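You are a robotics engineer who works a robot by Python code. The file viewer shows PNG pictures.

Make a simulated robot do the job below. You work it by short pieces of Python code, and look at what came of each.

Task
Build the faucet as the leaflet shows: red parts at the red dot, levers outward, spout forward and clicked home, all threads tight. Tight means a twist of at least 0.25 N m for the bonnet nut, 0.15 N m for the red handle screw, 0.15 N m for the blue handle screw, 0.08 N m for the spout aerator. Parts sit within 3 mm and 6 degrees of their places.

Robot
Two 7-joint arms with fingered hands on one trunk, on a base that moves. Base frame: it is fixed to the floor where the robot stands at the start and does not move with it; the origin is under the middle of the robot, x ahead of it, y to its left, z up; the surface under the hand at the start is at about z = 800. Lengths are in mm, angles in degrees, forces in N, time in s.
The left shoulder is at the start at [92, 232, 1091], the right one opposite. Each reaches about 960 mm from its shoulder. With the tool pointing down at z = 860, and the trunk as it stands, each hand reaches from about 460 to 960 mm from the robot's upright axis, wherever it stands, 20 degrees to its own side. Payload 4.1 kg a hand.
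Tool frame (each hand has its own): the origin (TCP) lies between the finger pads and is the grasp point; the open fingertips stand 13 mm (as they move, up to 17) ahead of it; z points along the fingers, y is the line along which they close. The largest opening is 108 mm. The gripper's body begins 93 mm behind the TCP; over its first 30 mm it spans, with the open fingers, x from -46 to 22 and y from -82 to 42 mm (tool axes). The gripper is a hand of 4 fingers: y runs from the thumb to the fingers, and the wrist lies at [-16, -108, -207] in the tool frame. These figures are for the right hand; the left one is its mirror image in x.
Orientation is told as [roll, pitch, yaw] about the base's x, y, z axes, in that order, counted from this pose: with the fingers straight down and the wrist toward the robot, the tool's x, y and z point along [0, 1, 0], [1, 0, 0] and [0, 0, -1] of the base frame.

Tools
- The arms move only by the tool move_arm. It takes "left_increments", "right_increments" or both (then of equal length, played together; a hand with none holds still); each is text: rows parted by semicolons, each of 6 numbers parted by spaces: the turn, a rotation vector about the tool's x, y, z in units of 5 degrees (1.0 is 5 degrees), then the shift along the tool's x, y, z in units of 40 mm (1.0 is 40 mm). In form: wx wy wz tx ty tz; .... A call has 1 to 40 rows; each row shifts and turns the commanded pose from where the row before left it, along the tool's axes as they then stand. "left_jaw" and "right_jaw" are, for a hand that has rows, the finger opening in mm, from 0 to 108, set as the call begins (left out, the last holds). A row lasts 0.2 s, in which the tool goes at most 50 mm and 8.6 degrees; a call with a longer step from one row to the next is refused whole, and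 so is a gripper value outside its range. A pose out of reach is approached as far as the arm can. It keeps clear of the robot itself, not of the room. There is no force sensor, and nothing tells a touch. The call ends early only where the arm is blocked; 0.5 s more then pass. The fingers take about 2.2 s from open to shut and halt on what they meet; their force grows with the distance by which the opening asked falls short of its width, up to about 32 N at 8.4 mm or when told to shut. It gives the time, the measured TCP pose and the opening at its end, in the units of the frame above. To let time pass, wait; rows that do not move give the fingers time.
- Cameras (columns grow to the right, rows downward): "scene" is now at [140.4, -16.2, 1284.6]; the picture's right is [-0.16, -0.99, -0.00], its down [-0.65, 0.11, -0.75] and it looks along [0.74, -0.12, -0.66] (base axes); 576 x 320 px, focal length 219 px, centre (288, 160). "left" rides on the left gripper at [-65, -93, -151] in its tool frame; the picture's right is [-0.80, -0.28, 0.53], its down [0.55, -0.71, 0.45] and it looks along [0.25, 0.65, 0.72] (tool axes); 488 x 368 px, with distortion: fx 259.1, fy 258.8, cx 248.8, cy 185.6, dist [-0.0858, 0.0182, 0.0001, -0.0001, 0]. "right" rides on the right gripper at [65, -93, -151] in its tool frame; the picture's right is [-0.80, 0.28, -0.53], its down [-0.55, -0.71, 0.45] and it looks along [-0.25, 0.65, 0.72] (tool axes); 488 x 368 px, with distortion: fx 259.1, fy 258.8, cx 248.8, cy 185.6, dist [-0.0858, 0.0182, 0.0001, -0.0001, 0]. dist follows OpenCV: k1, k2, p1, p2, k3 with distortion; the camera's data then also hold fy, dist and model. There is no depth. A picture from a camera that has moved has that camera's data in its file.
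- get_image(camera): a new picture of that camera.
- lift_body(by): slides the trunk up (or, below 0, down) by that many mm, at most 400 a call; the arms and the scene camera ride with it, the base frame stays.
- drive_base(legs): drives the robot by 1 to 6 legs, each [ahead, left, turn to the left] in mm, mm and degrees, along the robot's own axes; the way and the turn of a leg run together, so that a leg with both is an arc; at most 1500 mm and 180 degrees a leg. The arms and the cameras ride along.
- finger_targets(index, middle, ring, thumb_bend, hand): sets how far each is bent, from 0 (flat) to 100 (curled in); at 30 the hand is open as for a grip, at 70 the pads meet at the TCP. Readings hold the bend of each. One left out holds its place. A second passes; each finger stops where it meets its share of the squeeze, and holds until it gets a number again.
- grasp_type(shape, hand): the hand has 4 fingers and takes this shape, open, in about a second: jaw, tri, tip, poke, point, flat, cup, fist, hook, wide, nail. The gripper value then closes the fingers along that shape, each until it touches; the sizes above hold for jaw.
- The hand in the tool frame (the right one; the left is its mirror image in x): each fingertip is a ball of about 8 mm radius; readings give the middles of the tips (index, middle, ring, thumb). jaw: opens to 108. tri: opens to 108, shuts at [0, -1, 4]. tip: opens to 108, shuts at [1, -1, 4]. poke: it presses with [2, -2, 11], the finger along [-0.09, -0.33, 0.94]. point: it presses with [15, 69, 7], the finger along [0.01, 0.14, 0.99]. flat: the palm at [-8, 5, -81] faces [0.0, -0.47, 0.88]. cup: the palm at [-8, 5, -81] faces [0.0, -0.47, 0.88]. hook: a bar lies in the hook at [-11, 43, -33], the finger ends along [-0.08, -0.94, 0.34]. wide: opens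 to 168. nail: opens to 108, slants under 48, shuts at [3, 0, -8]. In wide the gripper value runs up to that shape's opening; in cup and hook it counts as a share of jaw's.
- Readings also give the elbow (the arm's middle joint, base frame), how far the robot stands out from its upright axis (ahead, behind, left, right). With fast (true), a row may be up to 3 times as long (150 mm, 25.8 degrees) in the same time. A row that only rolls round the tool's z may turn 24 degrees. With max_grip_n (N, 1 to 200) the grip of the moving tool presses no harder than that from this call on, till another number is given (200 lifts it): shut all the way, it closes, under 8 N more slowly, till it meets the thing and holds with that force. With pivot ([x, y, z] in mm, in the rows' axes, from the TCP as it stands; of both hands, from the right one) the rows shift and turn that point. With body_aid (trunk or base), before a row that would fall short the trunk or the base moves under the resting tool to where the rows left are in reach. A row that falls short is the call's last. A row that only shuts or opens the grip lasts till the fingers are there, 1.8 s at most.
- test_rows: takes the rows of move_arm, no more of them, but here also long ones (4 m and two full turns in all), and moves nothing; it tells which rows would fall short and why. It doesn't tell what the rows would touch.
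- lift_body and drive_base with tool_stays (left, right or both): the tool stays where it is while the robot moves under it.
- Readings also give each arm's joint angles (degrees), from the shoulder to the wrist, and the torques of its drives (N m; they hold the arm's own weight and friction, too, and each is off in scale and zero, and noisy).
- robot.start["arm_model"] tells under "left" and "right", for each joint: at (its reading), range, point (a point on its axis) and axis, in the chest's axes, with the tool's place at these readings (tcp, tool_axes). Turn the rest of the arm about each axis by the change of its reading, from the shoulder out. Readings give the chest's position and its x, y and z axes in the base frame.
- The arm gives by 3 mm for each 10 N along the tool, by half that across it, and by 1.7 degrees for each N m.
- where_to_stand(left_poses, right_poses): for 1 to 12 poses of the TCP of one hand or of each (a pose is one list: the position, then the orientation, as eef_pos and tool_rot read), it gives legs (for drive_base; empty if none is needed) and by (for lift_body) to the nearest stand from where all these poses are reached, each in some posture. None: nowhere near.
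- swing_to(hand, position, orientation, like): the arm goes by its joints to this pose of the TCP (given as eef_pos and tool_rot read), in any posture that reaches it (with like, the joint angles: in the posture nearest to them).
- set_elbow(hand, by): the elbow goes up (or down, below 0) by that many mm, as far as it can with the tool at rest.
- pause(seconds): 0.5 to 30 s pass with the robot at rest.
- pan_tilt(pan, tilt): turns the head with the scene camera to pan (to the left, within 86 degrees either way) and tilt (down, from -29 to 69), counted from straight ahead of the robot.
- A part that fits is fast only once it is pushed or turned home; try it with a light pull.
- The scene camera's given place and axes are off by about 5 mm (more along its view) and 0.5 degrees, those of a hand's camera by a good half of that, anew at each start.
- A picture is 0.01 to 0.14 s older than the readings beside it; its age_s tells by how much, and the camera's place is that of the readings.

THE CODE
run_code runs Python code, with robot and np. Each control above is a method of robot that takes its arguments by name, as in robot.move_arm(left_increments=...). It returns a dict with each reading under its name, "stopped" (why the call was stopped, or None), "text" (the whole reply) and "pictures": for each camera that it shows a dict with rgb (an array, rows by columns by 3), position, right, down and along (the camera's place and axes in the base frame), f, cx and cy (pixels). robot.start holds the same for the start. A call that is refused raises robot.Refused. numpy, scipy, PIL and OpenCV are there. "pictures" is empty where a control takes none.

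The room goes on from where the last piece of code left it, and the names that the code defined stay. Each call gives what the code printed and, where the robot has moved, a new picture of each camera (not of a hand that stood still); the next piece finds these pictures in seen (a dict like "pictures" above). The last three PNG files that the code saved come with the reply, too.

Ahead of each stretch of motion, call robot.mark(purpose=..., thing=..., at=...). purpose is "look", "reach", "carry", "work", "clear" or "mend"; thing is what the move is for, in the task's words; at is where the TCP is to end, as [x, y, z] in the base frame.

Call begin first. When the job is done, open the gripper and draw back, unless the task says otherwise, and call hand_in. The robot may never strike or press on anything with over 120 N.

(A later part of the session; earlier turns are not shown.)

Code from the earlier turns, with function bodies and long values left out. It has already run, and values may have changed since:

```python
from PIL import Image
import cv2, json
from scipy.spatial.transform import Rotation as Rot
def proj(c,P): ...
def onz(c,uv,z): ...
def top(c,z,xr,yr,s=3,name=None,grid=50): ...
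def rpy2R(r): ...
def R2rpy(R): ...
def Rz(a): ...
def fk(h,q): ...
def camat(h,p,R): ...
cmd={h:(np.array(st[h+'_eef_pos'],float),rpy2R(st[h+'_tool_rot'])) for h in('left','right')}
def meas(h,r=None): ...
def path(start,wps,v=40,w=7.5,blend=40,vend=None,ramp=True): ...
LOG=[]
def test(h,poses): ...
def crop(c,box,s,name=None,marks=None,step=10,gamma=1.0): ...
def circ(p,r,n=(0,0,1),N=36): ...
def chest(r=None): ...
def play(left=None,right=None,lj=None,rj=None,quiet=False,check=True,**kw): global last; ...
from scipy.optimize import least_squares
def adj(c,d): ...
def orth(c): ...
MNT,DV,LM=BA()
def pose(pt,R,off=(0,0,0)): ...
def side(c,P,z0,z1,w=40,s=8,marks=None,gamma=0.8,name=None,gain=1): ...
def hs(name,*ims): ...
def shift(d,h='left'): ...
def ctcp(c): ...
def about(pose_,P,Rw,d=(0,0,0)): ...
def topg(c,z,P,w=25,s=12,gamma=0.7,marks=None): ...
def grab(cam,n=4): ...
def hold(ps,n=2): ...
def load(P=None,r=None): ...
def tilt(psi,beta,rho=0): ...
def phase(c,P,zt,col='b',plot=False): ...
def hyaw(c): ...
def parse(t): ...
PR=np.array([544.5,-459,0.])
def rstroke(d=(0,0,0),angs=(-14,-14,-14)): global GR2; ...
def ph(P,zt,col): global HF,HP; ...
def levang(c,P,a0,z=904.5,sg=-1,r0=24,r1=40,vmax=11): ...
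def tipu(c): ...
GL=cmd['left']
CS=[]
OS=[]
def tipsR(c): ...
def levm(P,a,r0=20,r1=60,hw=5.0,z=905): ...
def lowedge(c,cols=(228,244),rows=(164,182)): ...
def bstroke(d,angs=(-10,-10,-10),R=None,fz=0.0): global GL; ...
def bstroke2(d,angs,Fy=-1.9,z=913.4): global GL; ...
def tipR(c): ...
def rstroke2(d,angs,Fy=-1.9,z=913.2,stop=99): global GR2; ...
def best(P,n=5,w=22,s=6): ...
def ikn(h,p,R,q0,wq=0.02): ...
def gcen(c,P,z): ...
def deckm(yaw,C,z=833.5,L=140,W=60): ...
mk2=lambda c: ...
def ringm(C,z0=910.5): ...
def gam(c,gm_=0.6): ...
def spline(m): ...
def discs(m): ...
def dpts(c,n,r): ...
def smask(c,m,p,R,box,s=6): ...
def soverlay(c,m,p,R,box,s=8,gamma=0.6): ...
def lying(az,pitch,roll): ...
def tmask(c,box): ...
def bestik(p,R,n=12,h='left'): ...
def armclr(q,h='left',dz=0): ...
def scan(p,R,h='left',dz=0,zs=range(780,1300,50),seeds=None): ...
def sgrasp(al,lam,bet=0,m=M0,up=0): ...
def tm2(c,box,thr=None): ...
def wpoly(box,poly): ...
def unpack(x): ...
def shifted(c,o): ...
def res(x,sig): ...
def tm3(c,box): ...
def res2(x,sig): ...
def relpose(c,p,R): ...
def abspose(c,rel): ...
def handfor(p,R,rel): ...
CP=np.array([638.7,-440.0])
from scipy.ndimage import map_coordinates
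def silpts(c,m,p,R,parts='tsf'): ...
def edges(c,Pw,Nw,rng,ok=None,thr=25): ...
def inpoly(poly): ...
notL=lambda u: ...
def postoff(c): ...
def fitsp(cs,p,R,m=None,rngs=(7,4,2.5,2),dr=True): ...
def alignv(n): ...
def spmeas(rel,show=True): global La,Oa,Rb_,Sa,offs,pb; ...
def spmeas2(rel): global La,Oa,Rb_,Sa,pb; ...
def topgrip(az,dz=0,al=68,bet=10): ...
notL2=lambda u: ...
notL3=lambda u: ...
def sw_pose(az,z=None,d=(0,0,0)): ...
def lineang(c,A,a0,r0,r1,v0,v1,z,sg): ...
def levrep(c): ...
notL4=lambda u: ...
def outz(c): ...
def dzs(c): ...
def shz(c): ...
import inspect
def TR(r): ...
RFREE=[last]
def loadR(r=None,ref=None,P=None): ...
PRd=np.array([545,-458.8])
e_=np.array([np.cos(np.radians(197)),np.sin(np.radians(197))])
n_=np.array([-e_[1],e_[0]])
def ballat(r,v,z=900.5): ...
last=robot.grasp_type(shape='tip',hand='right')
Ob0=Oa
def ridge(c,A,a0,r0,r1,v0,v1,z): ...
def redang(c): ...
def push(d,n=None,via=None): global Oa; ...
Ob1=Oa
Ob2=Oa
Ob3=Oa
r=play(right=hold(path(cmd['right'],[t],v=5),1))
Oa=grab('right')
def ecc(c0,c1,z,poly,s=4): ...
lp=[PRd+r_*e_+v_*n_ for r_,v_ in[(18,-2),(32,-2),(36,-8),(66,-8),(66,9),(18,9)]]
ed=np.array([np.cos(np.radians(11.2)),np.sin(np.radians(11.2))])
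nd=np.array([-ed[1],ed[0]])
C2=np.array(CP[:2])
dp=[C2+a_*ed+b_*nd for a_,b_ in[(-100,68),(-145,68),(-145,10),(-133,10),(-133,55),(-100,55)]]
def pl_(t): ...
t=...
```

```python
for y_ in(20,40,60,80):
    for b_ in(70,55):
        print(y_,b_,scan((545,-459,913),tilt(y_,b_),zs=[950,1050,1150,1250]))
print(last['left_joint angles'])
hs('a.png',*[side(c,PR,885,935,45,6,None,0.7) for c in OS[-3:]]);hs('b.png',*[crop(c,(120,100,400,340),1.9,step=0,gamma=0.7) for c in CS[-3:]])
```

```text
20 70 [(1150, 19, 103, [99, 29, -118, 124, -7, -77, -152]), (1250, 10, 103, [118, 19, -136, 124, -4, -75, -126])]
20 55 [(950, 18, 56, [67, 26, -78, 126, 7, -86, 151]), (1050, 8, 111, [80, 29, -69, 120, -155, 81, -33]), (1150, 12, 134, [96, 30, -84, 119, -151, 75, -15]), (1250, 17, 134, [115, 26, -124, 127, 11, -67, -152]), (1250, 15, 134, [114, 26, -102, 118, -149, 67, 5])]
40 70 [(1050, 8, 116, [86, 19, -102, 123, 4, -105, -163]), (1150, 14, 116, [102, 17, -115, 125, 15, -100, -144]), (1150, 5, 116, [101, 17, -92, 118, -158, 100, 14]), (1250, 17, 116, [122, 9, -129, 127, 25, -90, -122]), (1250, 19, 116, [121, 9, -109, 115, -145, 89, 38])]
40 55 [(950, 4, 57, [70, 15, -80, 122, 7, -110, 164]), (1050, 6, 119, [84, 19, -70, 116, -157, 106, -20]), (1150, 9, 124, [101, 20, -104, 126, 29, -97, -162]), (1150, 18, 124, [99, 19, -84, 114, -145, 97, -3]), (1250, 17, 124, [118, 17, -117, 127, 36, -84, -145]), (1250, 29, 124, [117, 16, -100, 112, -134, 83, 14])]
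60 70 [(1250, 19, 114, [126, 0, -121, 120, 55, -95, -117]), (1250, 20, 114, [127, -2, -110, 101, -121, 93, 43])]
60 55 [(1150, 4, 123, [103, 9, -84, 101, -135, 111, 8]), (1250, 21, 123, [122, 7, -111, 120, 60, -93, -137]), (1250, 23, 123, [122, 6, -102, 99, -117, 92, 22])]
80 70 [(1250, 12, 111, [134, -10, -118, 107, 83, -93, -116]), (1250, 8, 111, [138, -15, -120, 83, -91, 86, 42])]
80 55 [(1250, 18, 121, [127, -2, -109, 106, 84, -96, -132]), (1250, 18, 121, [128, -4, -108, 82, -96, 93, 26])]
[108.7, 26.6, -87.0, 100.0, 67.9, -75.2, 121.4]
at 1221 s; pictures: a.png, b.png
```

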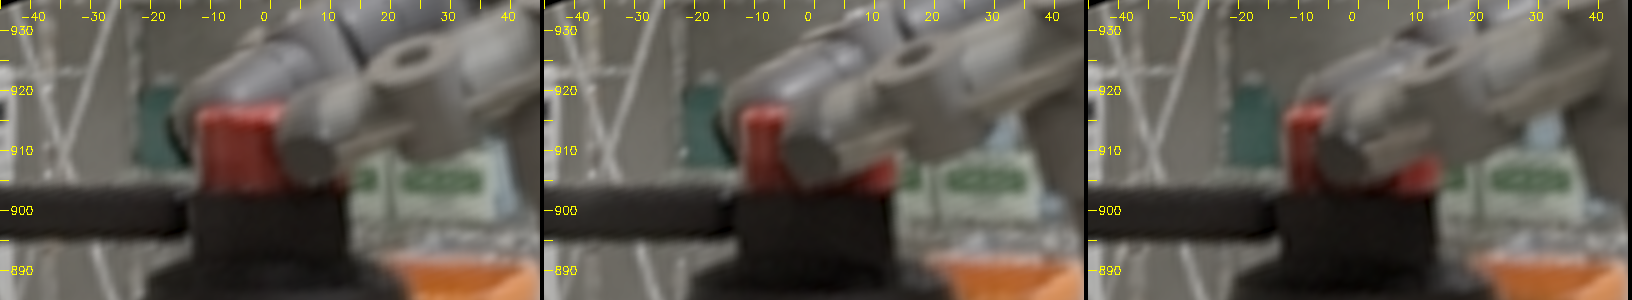

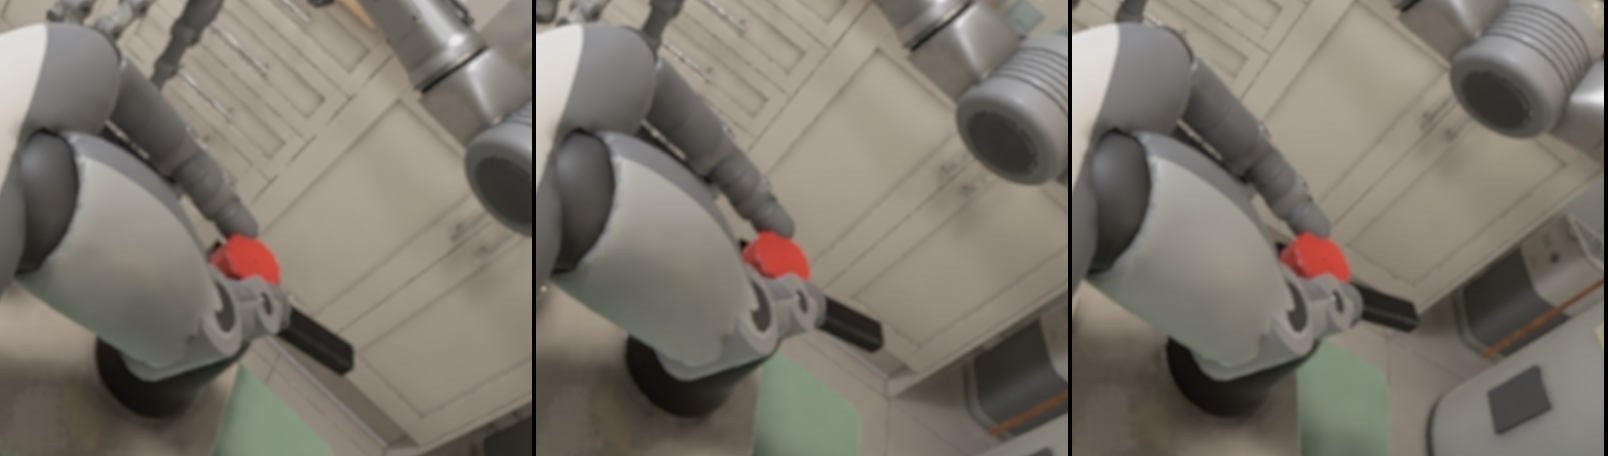

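```python
def ikz(h,p,R,q0,dz=0,dx=0,zel=None):
    c,A=chest();c=c+[dx,0,dz];pc=A.T@(np.array(p)-c);Rc=A.T@R;q0=np.array(q0,float);rg=np.array(robot.start['arm_model'][h]['range'])
    def f(q):
        a,B,P,_=fk(h,q);return np.r_[a-pc,Rot.from_matrix(Rc.T@B).as_rotvec()*300,0.01*(q-q0),0.6*((q-rg.mean(1))/(rg[:,1]-rg[:,0])*2)**5,0 if zel is None else 0.05*((c+A@P[3])[2]-zel)]
    o=least_squares(f,np.clip(q0,rg[:,0]+3,rg[:,1]-3),bounds=(rg[:,0]+1,rg[:,1]-1));P=c+fk(h,o.x)[2]@A.T
    return o.x,P[3].round(),round(np.linalg.norm(o.fun[:6]),1),round(np.minimum(o.x-rg[:,0],rg[:,1]-o.x).min())
for dx,dz in[(0,0),(0,100),(0,180),(-100,0),(-150,0)]:
    for b_ in(55,70):
        q0=last['right_joint angles'];print('dx',dx,'dz',dz,'beta',b_)
        for f_ in(-80,-100,-120,-145):
            q0,el,e,m=ikz('right',(545,-459,913),tilt(f_+90,-b_),q0,dz,dx);print('   ',f_,q0.round().astype(int),el,e,m)
```

```text
dx 0 dz 0 beta 55
    -80 [ 24  61 -20 132  75 -48  66] [ 218. -863.  912.] 0.0 12
    -100 [ 18  50 -18 141  41 -62  92] [ 202. -824.  841.] 0.0 3
    -120 [ 71  80 -99 143  -7 -57 171] [ 276. -873. 1110.] 7.7 1
    -145 [  22   18  -34  143  -20 -107  107] [ 245. -631.  736.] 0.0 1
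dx 0 dz 0 beta 70
    -80 [ 19  61 -18 129  88 -36  59] [ 195. -865.  897.] 0.0 15
    -100 [  9  42 -12 139  44 -50  87] [ 157. -793.  789.] 0.0 5
    -120 [ 11  46 -31 143   1 -58 124] [ 164. -806.  804.] 0.0 1
    -145 [ 13  22 -37 142 -28 -86 121] [ 182. -664.  721.] 0.0 2
dx 0 dz 100 beta 55
    -80 [ 16  55 -24 127  70 -43  56] [ 188. -842.  957.] 0.0 17
    -100 [  7  40 -20 135  35 -56  78] [ 144. -777.  872.] 0.0 9
    -120 [  4  25 -24 138   5 -69  91] [ 124. -694.  819.] 0.0 6
    -145 [  3   8 -31 134 -29 -82 100] [ 117. -580.  789.] 0.0 10
dx 0 dz 100 beta 70
    -80 [ 14  56 -24 122  91 -32  44] [ 176. -847.  958.] 0.0 22
    -100 [  1  33 -13 131  46 -44  70] [ 104. -745.  843.] 0.0 13
    -120 [ -5  14 -15 136  12 -53  80] [  65. -625.  793.] 0.0 8
    -145 [ -9  -4 -23 131 -31 -53  97] [  38. -503.  787.] 0.0 13
dx 0 dz 180 beta 55
    -80 [ 13  51 -28 120  70 -38  46] [ 172. -825. 1007.] 0.0 24
    -100 [  1  32 -20 127  34 -49  66] [ 105. -740.  920.] 0.0 17
    -120 [ -5  15 -20 129   4 -57  77] [  64. -630.  874.] 0.0 15
    -145 [ -8  -1 -25 124 -33 -61  95] [  43. -523.  865.] 0.0 20
dx 0 dz 180 beta 70
    -80 [ 11  50 -26 113  97 -32  28] [ 164. -823. 1002.] 0.0 31
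    -100 [ -3  27 -13 123  52 -40  54] [  76. -711.  903.] 0.0 21
    -120 [-10   5 -11 127  19 -44  63] [  27. -569.  867.] 0.0 17
    -145 [-17 -14 -16 121 -27 -34  87] [  -2. -442.  884.] 0.0 9
dx -100 dz 0 beta 55
    -80 [ 38  57 -28 113  83 -47  56] [ 189. -832.  929.] 0.0 31
    -100 [ 29  47 -22 124  47 -58  85] [ 167. -799.  857.] 0.0 20
    -120 [ 27  37 -25 130  19 -75 103] [ 171. -747.  809.] 0.0 14
    -145 [ 30  23 -31 128 -10 -97 114] [ 194. -657.  775.] 0.0 16
dx -100 dz 0 beta 70
    -80 [ 33  54 -24 110  97 -40  48] [ 172. -828.  902.] 0.0 34
    -100 [ 21  39 -14 122  51 -49  80] [ 134. -766.  800.] 0.0 22
    -120 [ 18  23 -14 128  16 -62  94] [ 120. -678.  740.] 0.0 16
    -145 [ 18   7 -21 126 -22 -74 106] [ 118. -573.  714.] 0.0 18
dx -150 dz 0 beta 55
    -80 [ 44  53 -30 103  87 -49  49] [ 173. -808.  936.] 0.0 41
    -100 [ 35  45 -24 115  50 -56  81] [ 149. -782.  867.] 0.0 29
    -120 [ 32  35 -24 121  21 -71 100] [ 147. -733.  819.] 0.0 23
    -145 [ 34  23 -30 119  -8 -91 115] [ 166. -654.  791.] 0.0 24
dx -150 dz 0 beta 70
    -80 [ 39  50 -24  99 100 -44  42] [ 160. -800.  903.] 0.0 45
    -100 [ 27  37 -15 113  54 -48  75] [ 121. -750.  811.] 0.0 31
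    -120 [ 23  21 -13 120  18 -60  91] [ 104. -663.  751.] 0.0 24
    -145 [ 23   6 -18 118 -20 -70 106] [  99. -564.  727.] 0.0 26
at 1221 s; pictures: none, as the robot has not moved
```

```python
def vcam(h,p,R):
    d=adj(orth(camat(h,np.array(p,float),R)),MNT[h]);return d
for p,rp in[((725,-345,865),(-20,-25,-85)),((715,-345,865),(-20,-25,-90)),((715,-345,870),(-30,-20,-90)),((740,-345,865),(-20,-25,-78))]:
    R=rpy2R(rp);c=vcam('left',p,R)
    print(p,rp,'cam',c['position'].round(),'red',proj(c,np.r_[PRd,912]).round(),'outlet',proj(c,np.array([657,-529,937.])).round(),'post',proj(c,np.array([638.7,-440,940.])).round(),'guide',proj(c,np.array([630,-398,862.])).round(),'aer',proj(c,np.array([510,-261,812.])).round())
    for dz in(0,120):
        q0=last['left_joint angles']
        for t in(.25,.5,.75,1):
            Rm=cmd['left'][1]@Rot.from_rotvec(Rot.from_matrix(cmd['left'][1].T@R).as_rotvec()*t).as_matrix()
            q0,el,e,m=ikz('left',np.array([645,-465,1080])*(1-t)+t*np.array(p),Rm,q0,dz)
        print('    ',dz,q0.round().astype(int),el,e,m,int(armclr(q0,'left',dz)))
for b_ in(55,62):
  for dz in(120,160):
    q0=last['right_joint angles'];print(b_,dz)
    for f_ in(-95,-115,-135):
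        q0,el,e,m=ikz('right',(545,-459,913),tilt(f_+90,-b_),q0,dz,zel=950);print('   ',f_,q0.round().astype(int),el,e,m)
```

```text
(725, -345, 865) (-20, -25, -85) cam [ 703. -194.  972.] red [392.  80.] outlet [271.  87.] post [304.  83.] guide [348. 171.] aer [744. 285.]
     0 [ 75  18 -37  39 116 -82 -55] [ 467.  -62. 1011.] 0.0 33 63
     120 [  78   11 -146   18   47   79   80] [ 455.  -94. 1087.] 13.8 1 120
(715, -345, 865) (-20, -25, -90) cam [ 706. -193.  972.] red [366.  85.] outlet [251.  94.] post [284.  89.] guide [329. 173.] aer [649. 256.]
     0 [ 78  15 -34  31 115 -89 -61] [ 469.  -86. 1024.] 0.0 26 82
     120 [  78   11 -146   18   44   82   79] [ 455.  -96. 1088.] 19.0 1 123
(715, -345, 870) (-30, -20, -90) cam [ 734. -203.  990.] red [363. 105.] outlet [250.  93.] post [291.  97.] guide [323. 185.] aer [566. 286.]
     0 [  81    8  -11   21   90 -100  -57] [ 467. -127. 1041.] 22.9 15 115
     120 [ 73   6 -16  21  90 -94 -65] [ 456. -125. 1102.] 41.6 19 142
(740, -345, 865) (-20, -25, -78) cam [ 699. -198.  972.] red [433.  72.] outlet [302.  77.] post [337.  74.] guide [378. 168.] aer [1150.  402.]
     0 [ 73  21 -39  46 116 -74 -49] [ 463.  -39. 1000.] 0.0 41 47
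     120 [  78   12 -146   19   49   74   82] [ 455.  -92. 1086.] 6.8 1 117
55 120
    -95 [ 10  52 -30 131  37 -41  83] [ 156. -832.  949.] 0.0 13
    -115 [ 12  52 -43 134  -1 -52 121] [ 161. -830.  949.] 0.0 10
    -135 [ 21  50 -59 135 -18 -78 144] [ 211. -810.  949.] 0.0 9
55 160
    -95 [  6  44 -26 127  39 -42  72] [ 134. -800.  950.] 0.0 17
    -115 [  6  45 -39 129  -2 -48 113] [ 129. -800.  949.] 0.0 15
    -135 [ 13  44 -54 130 -22 -72 139] [ 169. -788.  949.] 0.0 14
62 120
    -95 [  8  52 -30 129  40 -32  83] [ 144. -835.  949.] 0.0 15
    -115 [  9  53 -43 131  -8 -42 130] [ 144. -834.  949.] 0.0 13
    -135 [ 18  51 -60 133 -26 -71 152] [ 194. -818.  949.] 0.0 11
62 160
    -95 [  4  45 -26 125  45 -34  70] [ 123. -802.  949.] 0.0 19
    -115 [  3  46 -39 126  -7 -38 120] [ 113. -803.  948.] 0.0 18
    -135 [ 10  45 -54 127 -30 -64 148] [ 152. -794.  949.] 0.0 17
at 1221 s; pictures: none, as the robot has not moved
```

```python
robot.mark(purpose='mend',thing='red handle screw',at=[503,-498,904])
last=robot.lift_body(by=150,tool_stays='both');LOG.append(last['text']);print(last['text'])
print('L',load().round(1))
Oa=grab('right');La=grab('left');print(redang(Oa),phase(Oa,PRd,916.5,'r'),ctcp(Oa)[0])
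hs('a.png',crop(La,(0,0,488,368),1.5,step=50),crop(Oa,(0,0,488,368),1.5,step=50))
```

```text
time_s: 1223.8
left_eef_pos: [643.8, -465.5, 994.4]
left_tool_rot: [-16.3, 0.6, 13.2]
left_opening: 16.4
left_shape: tri
left_bend: [65.0, 65.0, 100.0, 61.0]
left_fingertips: [[-9.7, 15.0, 4.4], [12.5, 16.1, 4.3], [26.9, -4.0, -71.0], [-0.4, -18.0, 1.6]]
left_joint angles: [97.3, 21.4, -96.2, 99.8, 52.3, -70.5, 130.6]
left_joint torques: [23.93, 6.03, 5.89, -3.06, -0.1, -0.34, -0.07]
left_elbow: [471.0, -88.8, 1282.9]
right_eef_pos: [503.6, -497.5, 903.3]
right_tool_rot: [40.4, 0.3, 27.8]
right_opening: 0.0
right_shape: tip
right_bend: [70.0, 100.0, 100.0, 72.0]
right_fingertips: [[2.3, 2.4, 4.3], [-10.2, -2.1, -64.3], [-27.2, -4.7, -70.9], [0.7, -5.6, 2.9]]
right_joint angles: [19.7, 64.3, -31.5, 124.7, 85.2, -45.6, 28.7]
right_joint torques: [16.27, 12.9, 9.82, 4.49, -0.71, 0.94, 0.14]
right_elbow: [191.5, -874.4, 1061.3]
trunk travel left (down, up): [-725.0, 215.0]
robot x, y, heading: [-1.4, -301.2, -0.4]
stands out: [700.0, 289.0, 307.0, 653.0]
chest position: [2.2, -305.8, 1216.8]
chest axes: [[1.0, -0.003, -0.0021], [0.003, 1.0, 0.0015], [0.0021, -0.0015, 1.0]]
head pan, tilt: [-9.5, 40.9]
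L [  3.6   0.2 -11.6  -0.2   0.1   0.1]
{'far': (195.6, -6.1, 0.04), 'hl': (196.5, 5.8, 0.1), 'back': (10.7, 63.5, 0.28), 'end': (100.7, 138.8, 0.26)} (11.8, 0.077, array([ 544.8, -460.3]), 12.0, 150) [ 503.35 -497.69  902.73]
at 1224 s; pictures: scene, a.png
```

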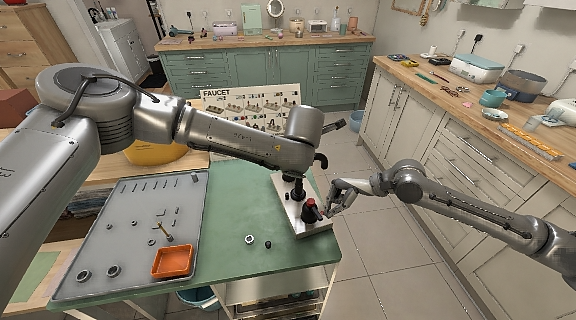

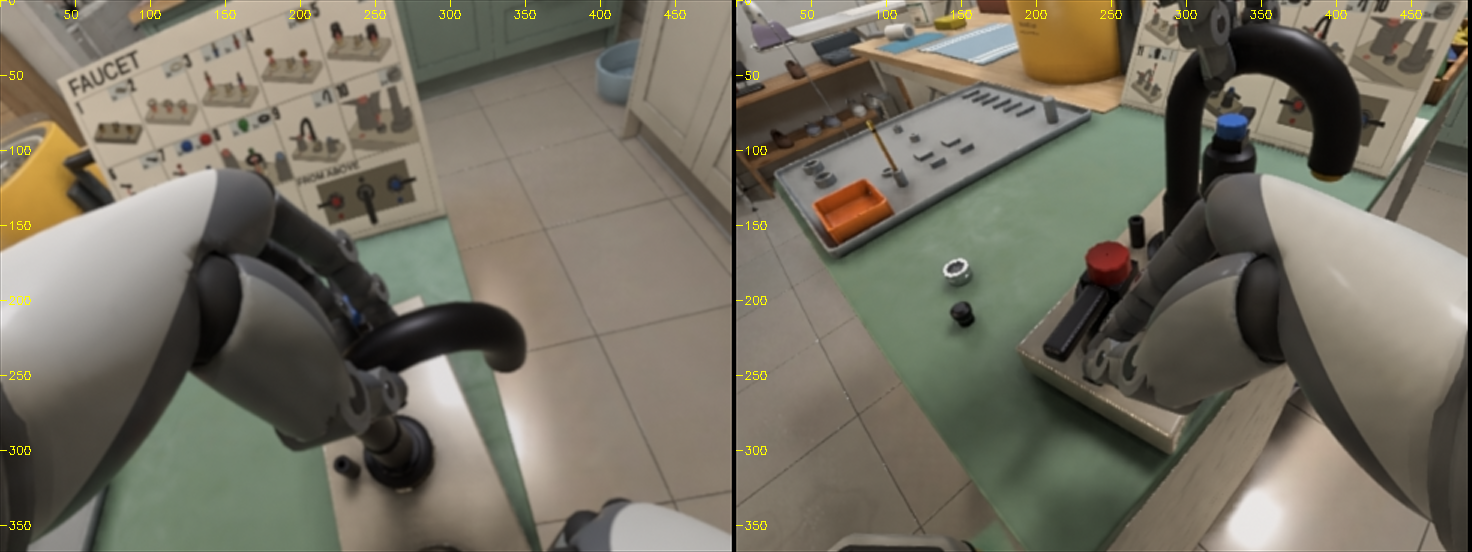

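```python
Ob4=Oa
BR=55;OFFR=np.array([1.2,-0.5,2.3])
def spose(P,f,z=912.3,back=0,b=None):
    R=tilt(f+90,-(b or BR));u=np.array([np.cos(np.radians(f)),np.sin(np.radians(f)),0])
    return pose(np.r_[P[:2],z]+back*u,R,OFFR)
PH=np.array([544.8,-460.3])
print(cmd['right'][0],meas('right')[0])
wp=[((512,-505,926),tilt(18,-43)),spose(PH,-110,928,22,50),spose(PH,-138,924,6)]
pr=hold(path(cmd['right'],wp,v=14,w=6.5,blend=20),2);print(len(pr));test('right',pr)
test('right',pr+path(pr[-1],[spose(PH,-138),spose(PH,-100)],v=10,w=8,ramp=False))
```

```text
[ 503.77 -497.61  901.99] [ 503.6 -497.5  903.3]
17
every row is in reach
right fingertips at the last pose, as now bent (base frame): [[543.0, -466.0, 925.0], [493.0, -504.0, 954.0], [480.0, -512.0, 945.0], [536.0, -460.0, 925.0]]
every row is in reach
right fingertips at the last pose, as now bent (base frame): [[548.0, -459.0, 913.0], [532.0, -520.0, 943.0], [526.0, -535.0, 933.0], [538.0, -459.0, 913.0]]
at 1224 s; pictures: scene
```

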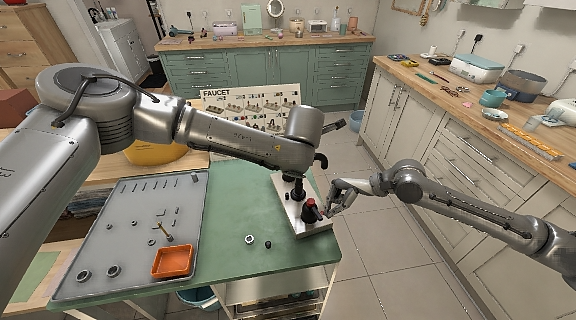

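```python
robot.mark(purpose='mend',thing='red handle screw',at=wp[-1][0].round().tolist())
r=play(right=pr,rj=40);RFREE.append(r)
Oa=grab('right',8);print(ctcp(Oa)[0],phase(Oa,PRd,916.5,'r'),last['right_fingertips'],last['right_elbow'],load().round(1))
T=tipsR(Oa);print(T)
hs('a.png',crop(Oa,(160,150,340,310),5,marks=[T[[0,3]],(circ(np.r_[PH,916.5],12.1),(0,255,0))],gamma=0.7))
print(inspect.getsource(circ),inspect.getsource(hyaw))
```

```text
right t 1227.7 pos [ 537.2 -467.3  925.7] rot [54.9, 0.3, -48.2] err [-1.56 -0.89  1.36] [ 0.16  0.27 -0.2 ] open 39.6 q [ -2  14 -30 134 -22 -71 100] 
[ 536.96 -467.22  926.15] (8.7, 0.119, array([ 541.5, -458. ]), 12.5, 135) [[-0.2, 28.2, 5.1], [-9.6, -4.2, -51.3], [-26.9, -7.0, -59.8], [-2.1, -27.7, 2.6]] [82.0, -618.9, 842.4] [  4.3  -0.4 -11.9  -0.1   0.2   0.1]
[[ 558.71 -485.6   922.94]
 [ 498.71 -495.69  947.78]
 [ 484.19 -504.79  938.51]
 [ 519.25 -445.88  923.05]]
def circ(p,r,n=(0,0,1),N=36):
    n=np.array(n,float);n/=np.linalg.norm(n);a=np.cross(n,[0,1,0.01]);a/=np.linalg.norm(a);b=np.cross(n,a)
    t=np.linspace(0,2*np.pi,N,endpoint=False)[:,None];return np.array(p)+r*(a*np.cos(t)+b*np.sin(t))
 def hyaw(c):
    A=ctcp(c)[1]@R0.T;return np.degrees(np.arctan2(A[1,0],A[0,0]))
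at 1228 s; pictures: scene, right, a.png
```

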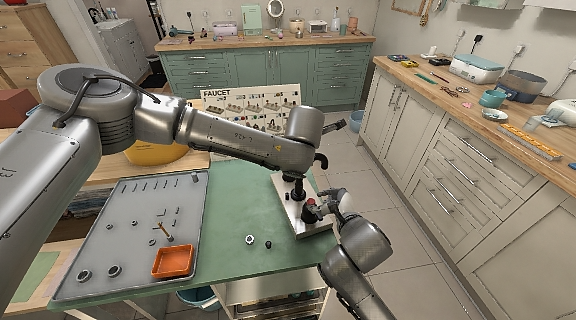

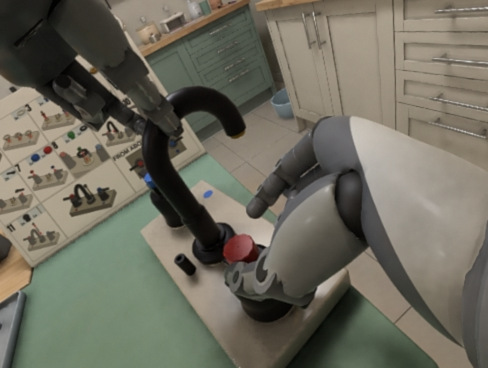

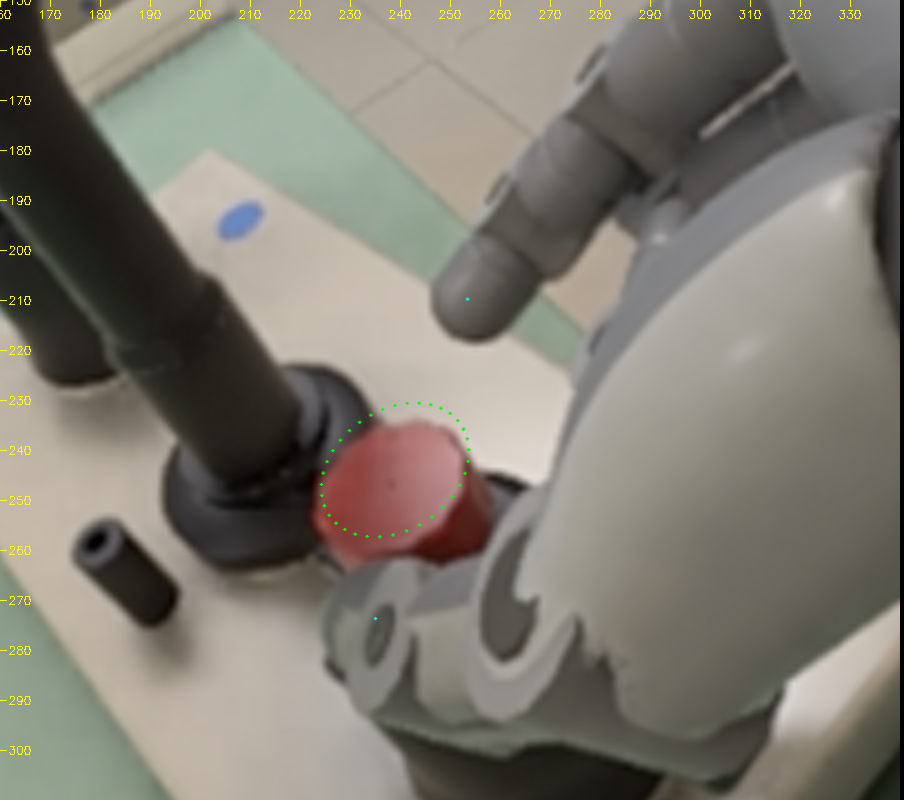

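```python
Oc0=Oa
print(onz(Oa,(238.4,246.8),916.5))
hs('a.png',crop(Ob4,(225,150,275,200),12,gamma=0.7,step=5),crop(Ob0,(222,143,272,193),12,gamma=0.7,step=5))
print(proj(Ob4,np.r_[544.8,-460.3,916.5]))
for zt in (913,915,917): print(zt,onz(Oa,(238.4,246.8),zt),onz(Ob4,proj(Ob4,np.r_[544.8,-460.3,916.5]),zt))
```

```text
[ 542.37 -458.54  916.5 ]
[247.67 170.48]
913 [ 545.45 -458.66  913.  ] [ 547.3  -457.29  913.  ]
915 [ 543.69 -458.59  915.  ] [ 545.87 -459.01  915.  ]
917 [ 541.93 -458.52  917.  ] [ 544.44 -460.73  917.  ]
at 1228 s; pictures: a.png
```

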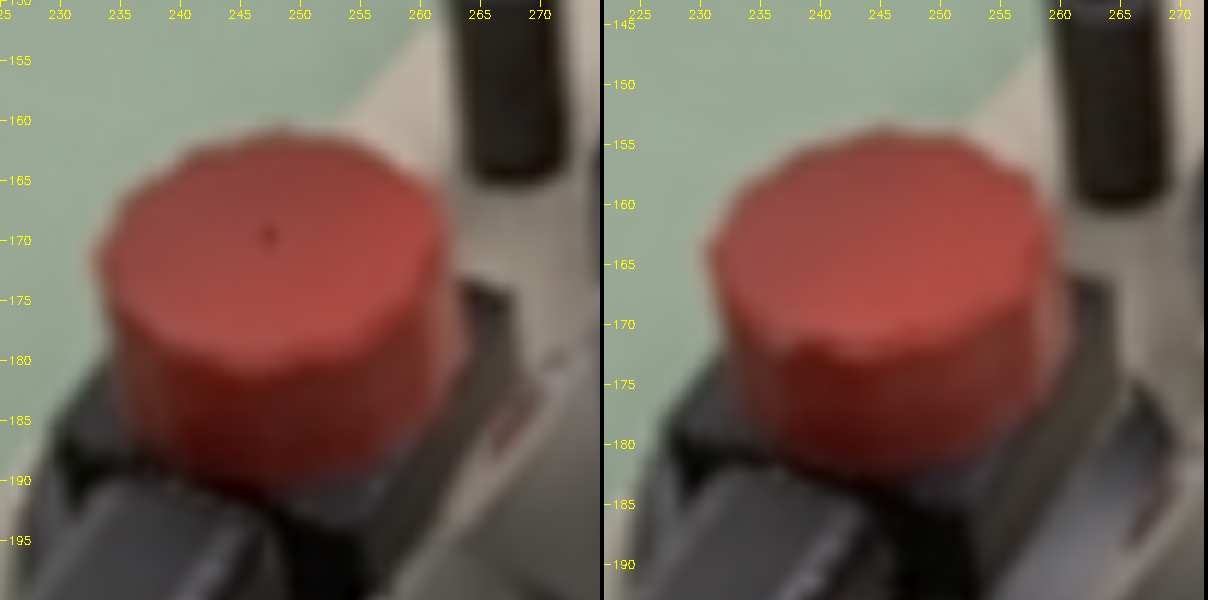

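```python
ZT=914.5
def headR(c,zt=None):
    """centre, phase of the red head's top from its far rim"""
    return phase(c,PH,zt or ZT,'r')
def rs_(tag=''):
    global Oa,HFR
    Oa=grab('right',8);OS.append(Oa);p=headR(Oa);T=tipsR(Oa)[[0,3]];y=hyaw(Oa);m=T.mean(0);f=y-90
    fw=-np.array([np.cos(np.radians(f)),np.sin(np.radians(f))]);la=np.array([np.cos(np.radians(y)),np.sin(np.radians(y))])
    HFR=np.array([(p[2]-m[:2])@fw,(p[2]-m[:2])@la])
    print(tag,'phi %.1f'%f,'phase',p[:3],'in hand %.1f'%((p[0]-y)%30),'head-balls fwd,lat',HFR.round(1),'ball z',T[:,2].round(1),'meas z',last['right_eef_pos'][2],'open',last['right_opening'],'R',loadR().round(1),'L',load()[:3].round(1))
def showR(n,box=(205,205,285,285),s=5): hs('a.png',*[crop(c,box,s,step=0,gamma=0.7,marks=[tipsR(c)[[0,3]]] if c is Oa else None) for c in OS[-n:]])
t=shift((6.1,8.0,-13),'right');robot.mark(purpose='mend',thing='red handle screw',at=t[0].round().tolist())
r=play(right=hold(path(cmd['right'],[shift((5,6.5,-4),'right'),t],v=5,blend=5),1));RFREE.append(r)
rs_();showR(1,(180,180,320,310),6)
```

```text
right t 1229.6 pos [ 544.7 -457.7  911.9] rot [54.9, 0.3, -48.2] err [-0.16  0.71  0.56] [ 0.16  0.27 -0.2 ] open 39.6 q [ -2  13 -30 131 -23 -69 101] 
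 phi -138.3 phase (9.0, 0.142, array([ 543.6, -458.7])) in hand 27.3 head-balls fwd,lat [-2.6 -1.7] ball z [908.9 909. ] meas z 911.9 open 39.6 R [-0.  0. -0. -0.  0. -0.] L [  4.8  -0.2 -12.1]
at 1230 s; pictures: scene, right, a.png
```

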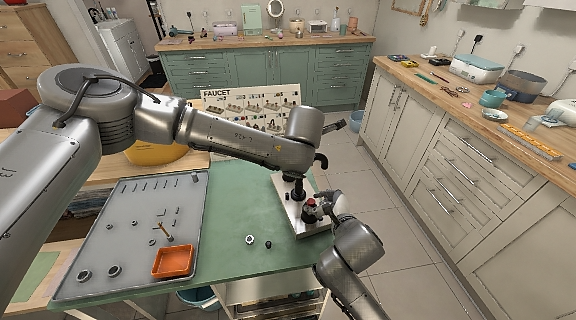

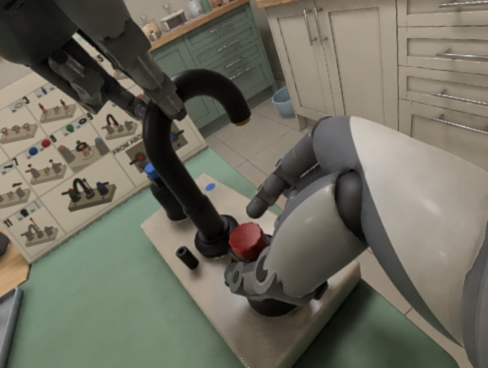

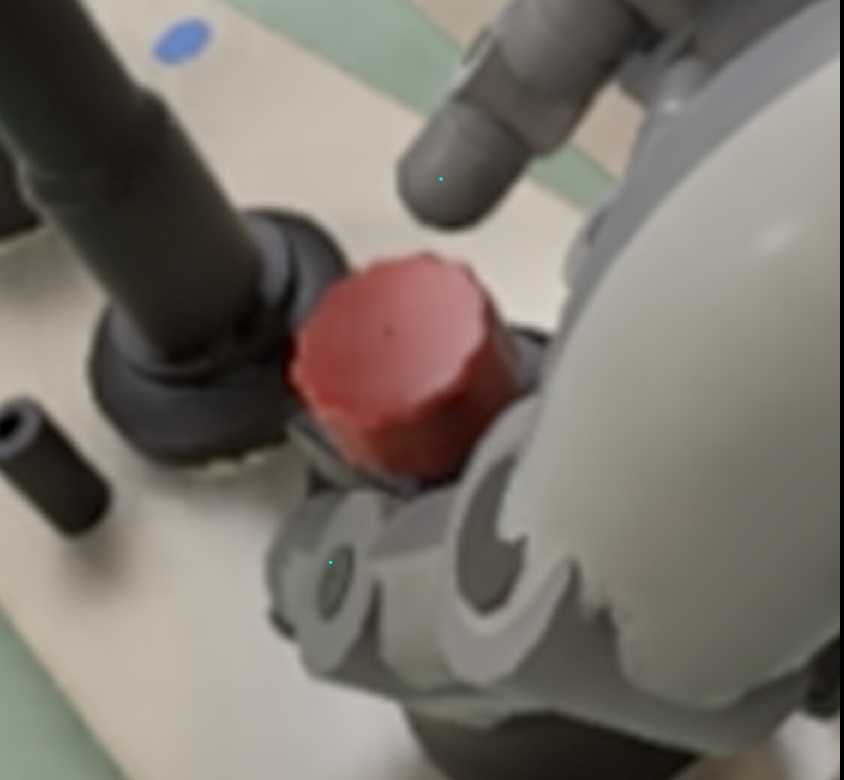

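```python
print(onz(Oa,(244.8,235.3),ZT))
def fl(f=None):
    A=cmd['right'][1];y=np.degrees(np.arctan2(A[1,1],A[0,1]))
    return np.array([-np.sin(np.radians(y)),np.cos(np.radians(y)),0]),np.array([np.cos(np.radians(y)),np.sin(np.radians(y)),0])
def rshift(fw,la,z):
    a,b=fl();return fw*a+la*b+np.array([0,0,z])
def rturn(ang,d=(0,0,0),step=6.5,off=None,nh=1,**kw):
    p,R=cmd['right'];W=p+R@(OFFR if off is None else off);n=int(np.ceil(abs(ang)/step));d=np.array(d,float)
    return play(right=hold([about(cmd['right'],W,Rz(ang*(i+1)/n),d*(i+1)/n) for i in range(n)],nh),quiet=True,**kw)
robot.mark(purpose='mend',thing='red handle screw',at=cmd['right'][0].round().tolist())
play(right=hold([shift(rshift(-0.8,-0.8,0.6),'right')],1),rj=0,max_grip_n=200,quiet=True);print(last['right_fingertips']);rs_('grip');n0=len(OS)
rturn(13);rs_('+13');print(last['right_fingertips'])
showR(2,(200,200,300,290),6)
```

```text
[ 544.66 -459.11  914.5 ]
[[1.5, 18.1, 4.9], [-9.6, -4.2, -51.3], [-26.9, -7.0, -59.8], [-1.1, -20.3, 4.5]]
grip phi -138.4 phase (10.3, 0.123, array([ 544.6, -459.4])) in hand 28.7 head-balls fwd,lat [-2.5  1.1] ball z [912.8 911.1] meas z 914.0 open 17.3 R [-0.5 -0.8 -0.   0.2  0.   0.2] L [  4.1  -0.2 -12. ]
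+13 phi -125.9 phase (14.9, 0.141, array([ 545.6, -458.8])) in hand 20.8 head-balls fwd,lat [-1.7  1.7] ball z [910.6 910.5] meas z 914.3 open 15.1 R [-2.9 -1.   1.5 -0.  -0.1 -0. ] L [  5.   -0.  -12.3]
[[-0.1, 14.6, 4.2], [-8.6, -3.8, -60.8], [-26.9, -5.8, -70.0], [-1.3, -19.1, 2.9]]
at 1232 s; pictures: scene, right, a.png
```

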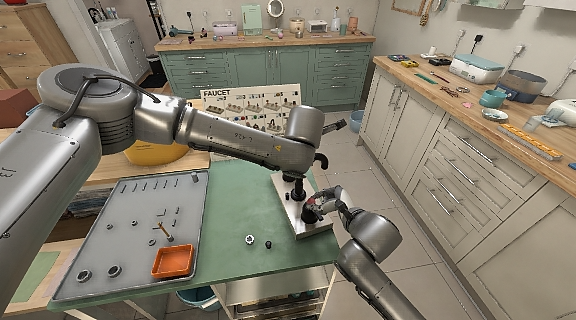

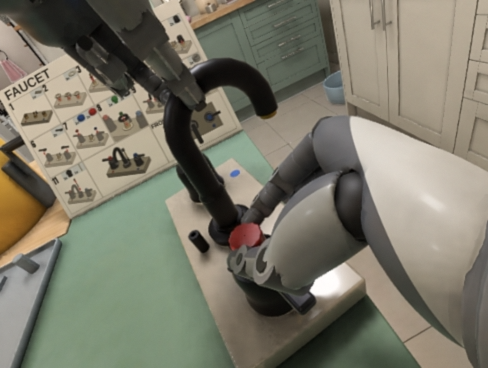

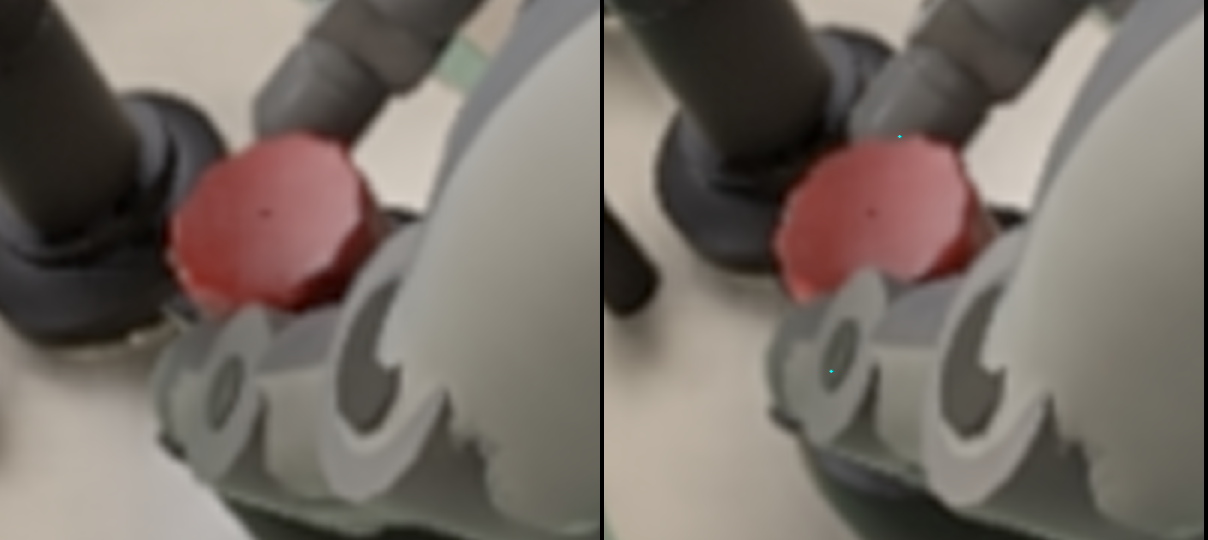

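```python
rturn(13,rshift(0,0.3,-0.8));rs_('+26');print(last['right_fingertips'])
rturn(12,rshift(np.clip(0.4*(HFR[0]+1.8),-.6,.6),0,0));rs_('+38');print(last['right_fingertips'])
showR(3,(200,200,300,290),5)
def redang2(c): return dict(far=lineang(c,PRd,197,36,55,-16,0,902,-1),hl=ridge(c,PRd,197,36,55,0,9,902))
Image.fromarray(topg(Oa,902,(520,-470),45,9,0.6)).save('b.png')
```

```text
+26 phi -112.5 phase (29.1, 0.147, array([ 544.6, -459.9])) in hand 21.6 head-balls fwd,lat [-2.2  0.3] ball z [910.1 909.9] meas z 914.1 open 14.9 R [-1.5  0.3 -2.2 -0.1 -0.1 -0.1] L [  4.7  -0.7 -12.9]
[[-0.1, 16.2, 4.0], [-8.6, -3.4, -63.2], [-26.6, -5.5, -70.3], [-1.4, -18.2, 2.8]]
+38 phi -100.5 phase (10.5, 0.195, array([ 545.5, -460. ])) in hand 21.0 head-balls fwd,lat [-2.3  0.8] ball z [910.2 909.7] meas z 913.6 open 15.0 R [ 0.4  0.8 -3.6 -0.2 -0.2 -0.5] L [  4.8  -0.6 -12.5]
[[0.1, 15.0, 3.8], [-8.6, -3.4, -63.2], [-26.6, -5.5, -70.3], [-1.4, -18.2, 2.8]]
at 1234 s; pictures: scene, right, a.png, b.png
```

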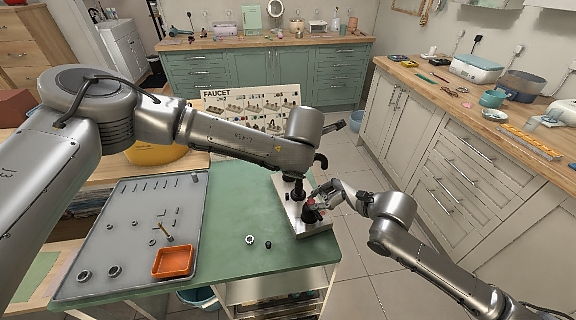

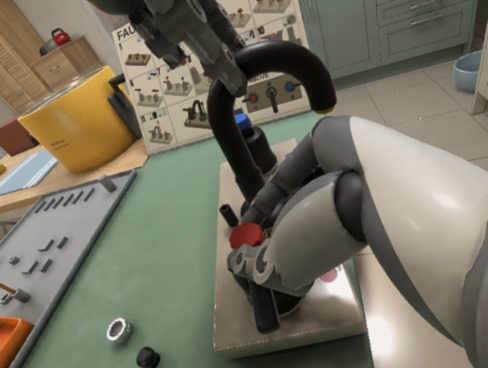

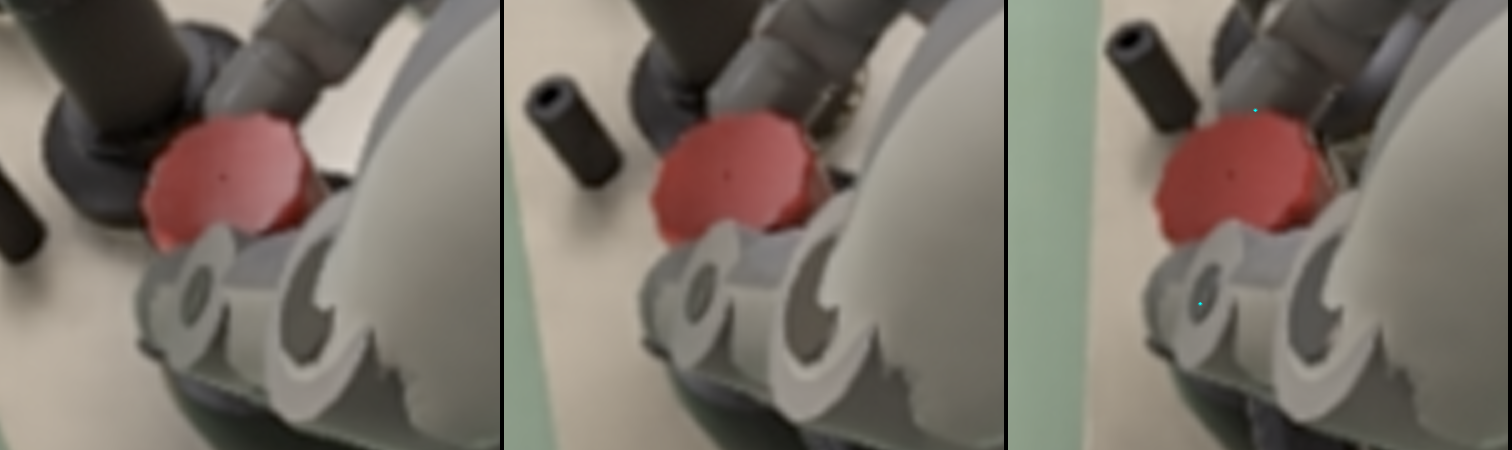

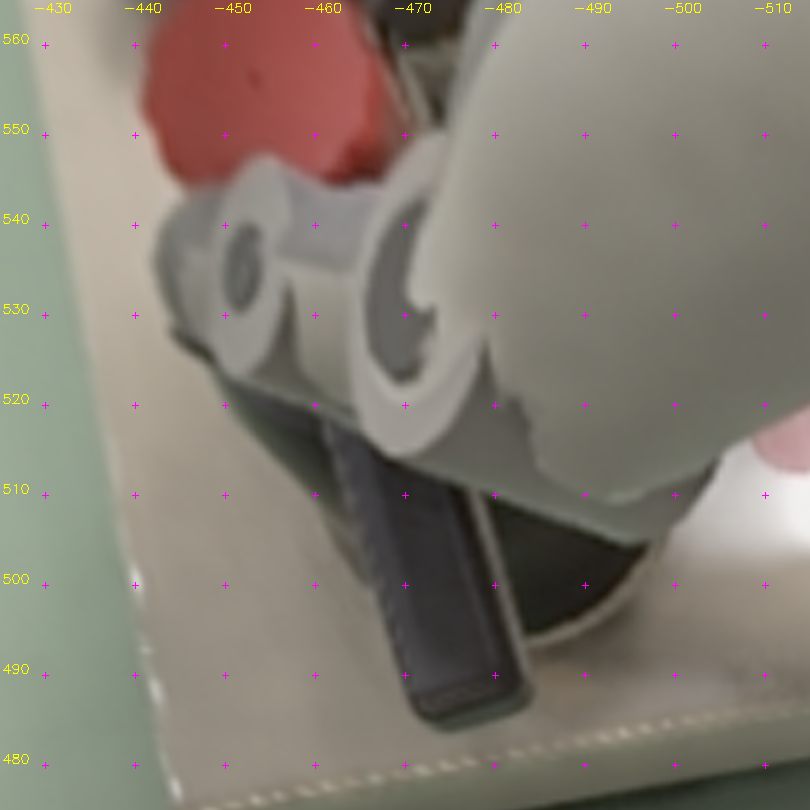

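```python
G1=cmd['right']
TB=np.array([-2,-27.7,2.6]);Rt=G1[1]
def thumbat(r,v,z): return pose(np.r_[PRd+r*e_+v*n_,z],Rt,TB)
robot.mark(purpose='mend',thing='red lever',at=thumbat(50,21,898.5)[0].round().tolist())
play(right=hold([cmd['right']],1),rj=40,quiet=True)
wp=[shift(rshift(-6,0,9),'right'),thumbat(45,27,917),thumbat(50,24,898.5),thumbat(50,19,898.5)]
r=play(right=hold(path(cmd['right'],wp,v=11,blend=10),1));RFREE.append(r)
def lv(tag=''):
    global Oa
    Oa=grab('right',8);t_=tipsR(Oa)[3]
    print(tag,'thumb r,v,z',round((t_[:2]-PRd)@e_,1),round((t_[:2]-PRd)@n_,1),round(t_[2],1),'far',lineang(Oa,PRd,195,34,54,-15,1,902,-1),'back',lineang(Oa,CP,11,-130,-20,56,70,831.5,0),'R',loadR()[:3].round(1),'L',load()[:3].round(1))
lv();Od0=Oa
hs('b.png',topg(Oa,902,(520,-470),45,8,0.6),topg(Oa,831.5,(560,-430),90,4,0.6))
```

```text
right t 1238.2 pos [ 528.5 -497.8  900.9] rot [55.1, 0.3, -10.3] err [-1.35 -0.43 -0.73] [ 0.15  0.28 -0.3 ] open 43.7 q [  0  50 -25 130  33 -38  80] 
 thumb r,v,z 51.5 20.8 898.5 far (196.3, -4.6, 0.03) back (9.5, 60.5, 1.15) R [-0.  0.  0.] L [  4.7  -0.7 -12.4]
at 1238 s; pictures: scene, right, b.png
```

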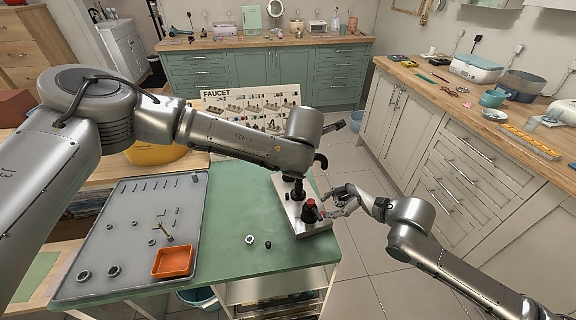

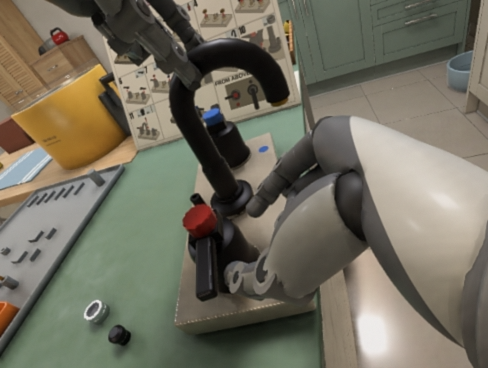

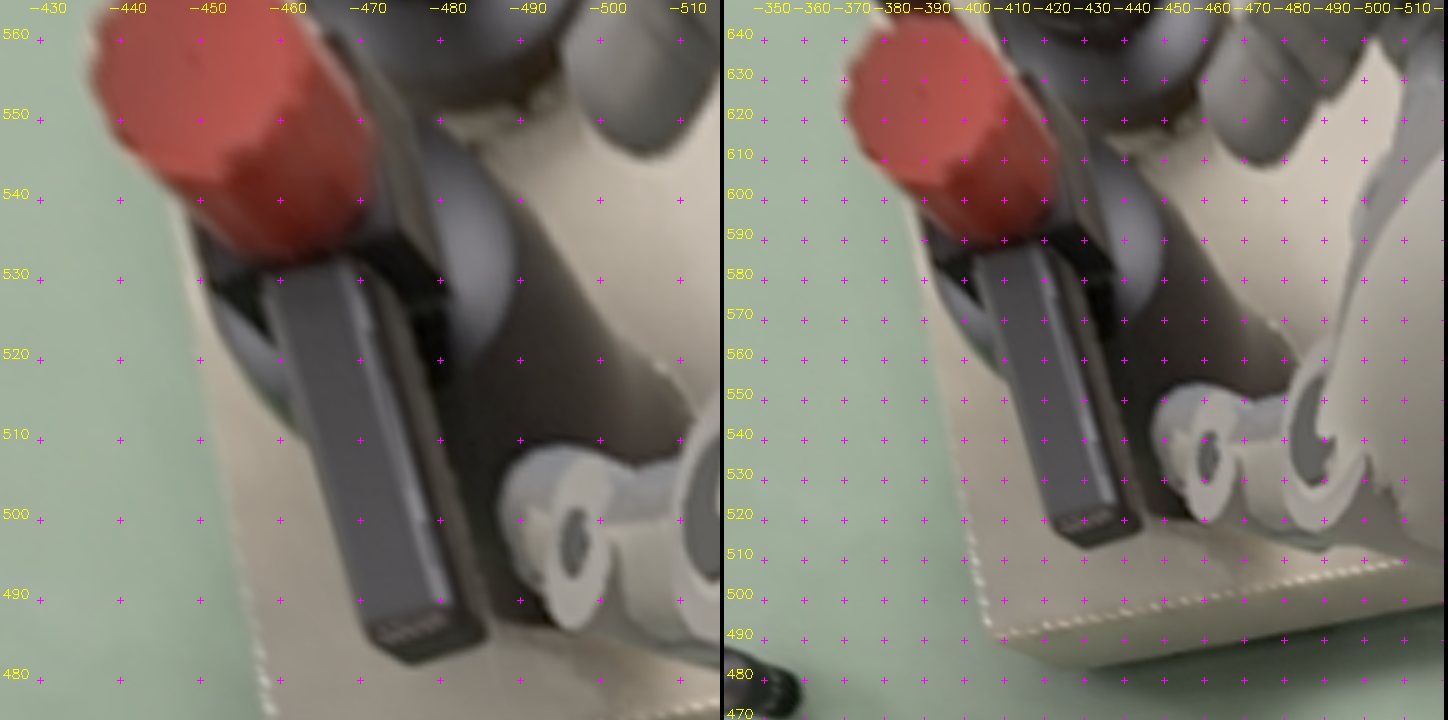

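```python
def lv(tag=''):
    global Oa
    Oa=grab('right',8);t_=tipsR(Oa)[3]
    print(tag,'thumb r,v,z',round((t_[:2]-PRd)@e_,1),round((t_[:2]-PRd)@n_,1),round(t_[2],1),'far',lineang(Oa,PRd,194,40,56,-15,1,902,-1),'hl',ridge(Oa,PRd,194,18,54,1,11,902),'back',lineang(Oa,CP,11,-134,-70,56,70,831.5,0),'end',lineang(Oa,CP,101,-40,56,134,146,831.5,0),'R',loadR()[:3].round(1),'L',load()[:3].round(1))
lv('before')
t=shift(np.r_[-11*n_,0],'right');robot.mark(purpose='mend',thing='red lever',at=t[0].round().tolist())
play(right=hold(path(cmd['right'],[t],v=3),1));lv('after')
hs('b.png',topg(Od0,902,(520,-470),45,8,0.6),topg(Oa,902,(520,-470),45,8,0.6))
```

```text
before thumb r,v,z 51.5 20.8 898.5 far (195.9, -3.6, 0.02) hl (196.3, 7.6, 0.29) back (11.4, 61.3, 0.85) end (100.5, 140.1, 0.26) R [-0.  0.  0.] L [  4.7  -0.7 -12.4]
right t 1240.1 pos [ 525.6 -490.5  902.8] rot [54.8, 0.3, -9.8] err [-1.03 -3.65  1.17] [-0.15  0.33  0.2 ] open 42.5 q [  0  49 -26 131  32 -40  80] 
after thumb r,v,z 51.3 12.5 899.4 far (193.3, -6.2, 0.04) hl (193.6, 5.6, 0.14) back (12.0, 61.7, 0.59) end (100.3, 139.6, 0.28) R [ 1.9 11.4 -0.2] L [  5.6  -2.5 -12.5]
at 1240 s; pictures: scene, right, b.png
```

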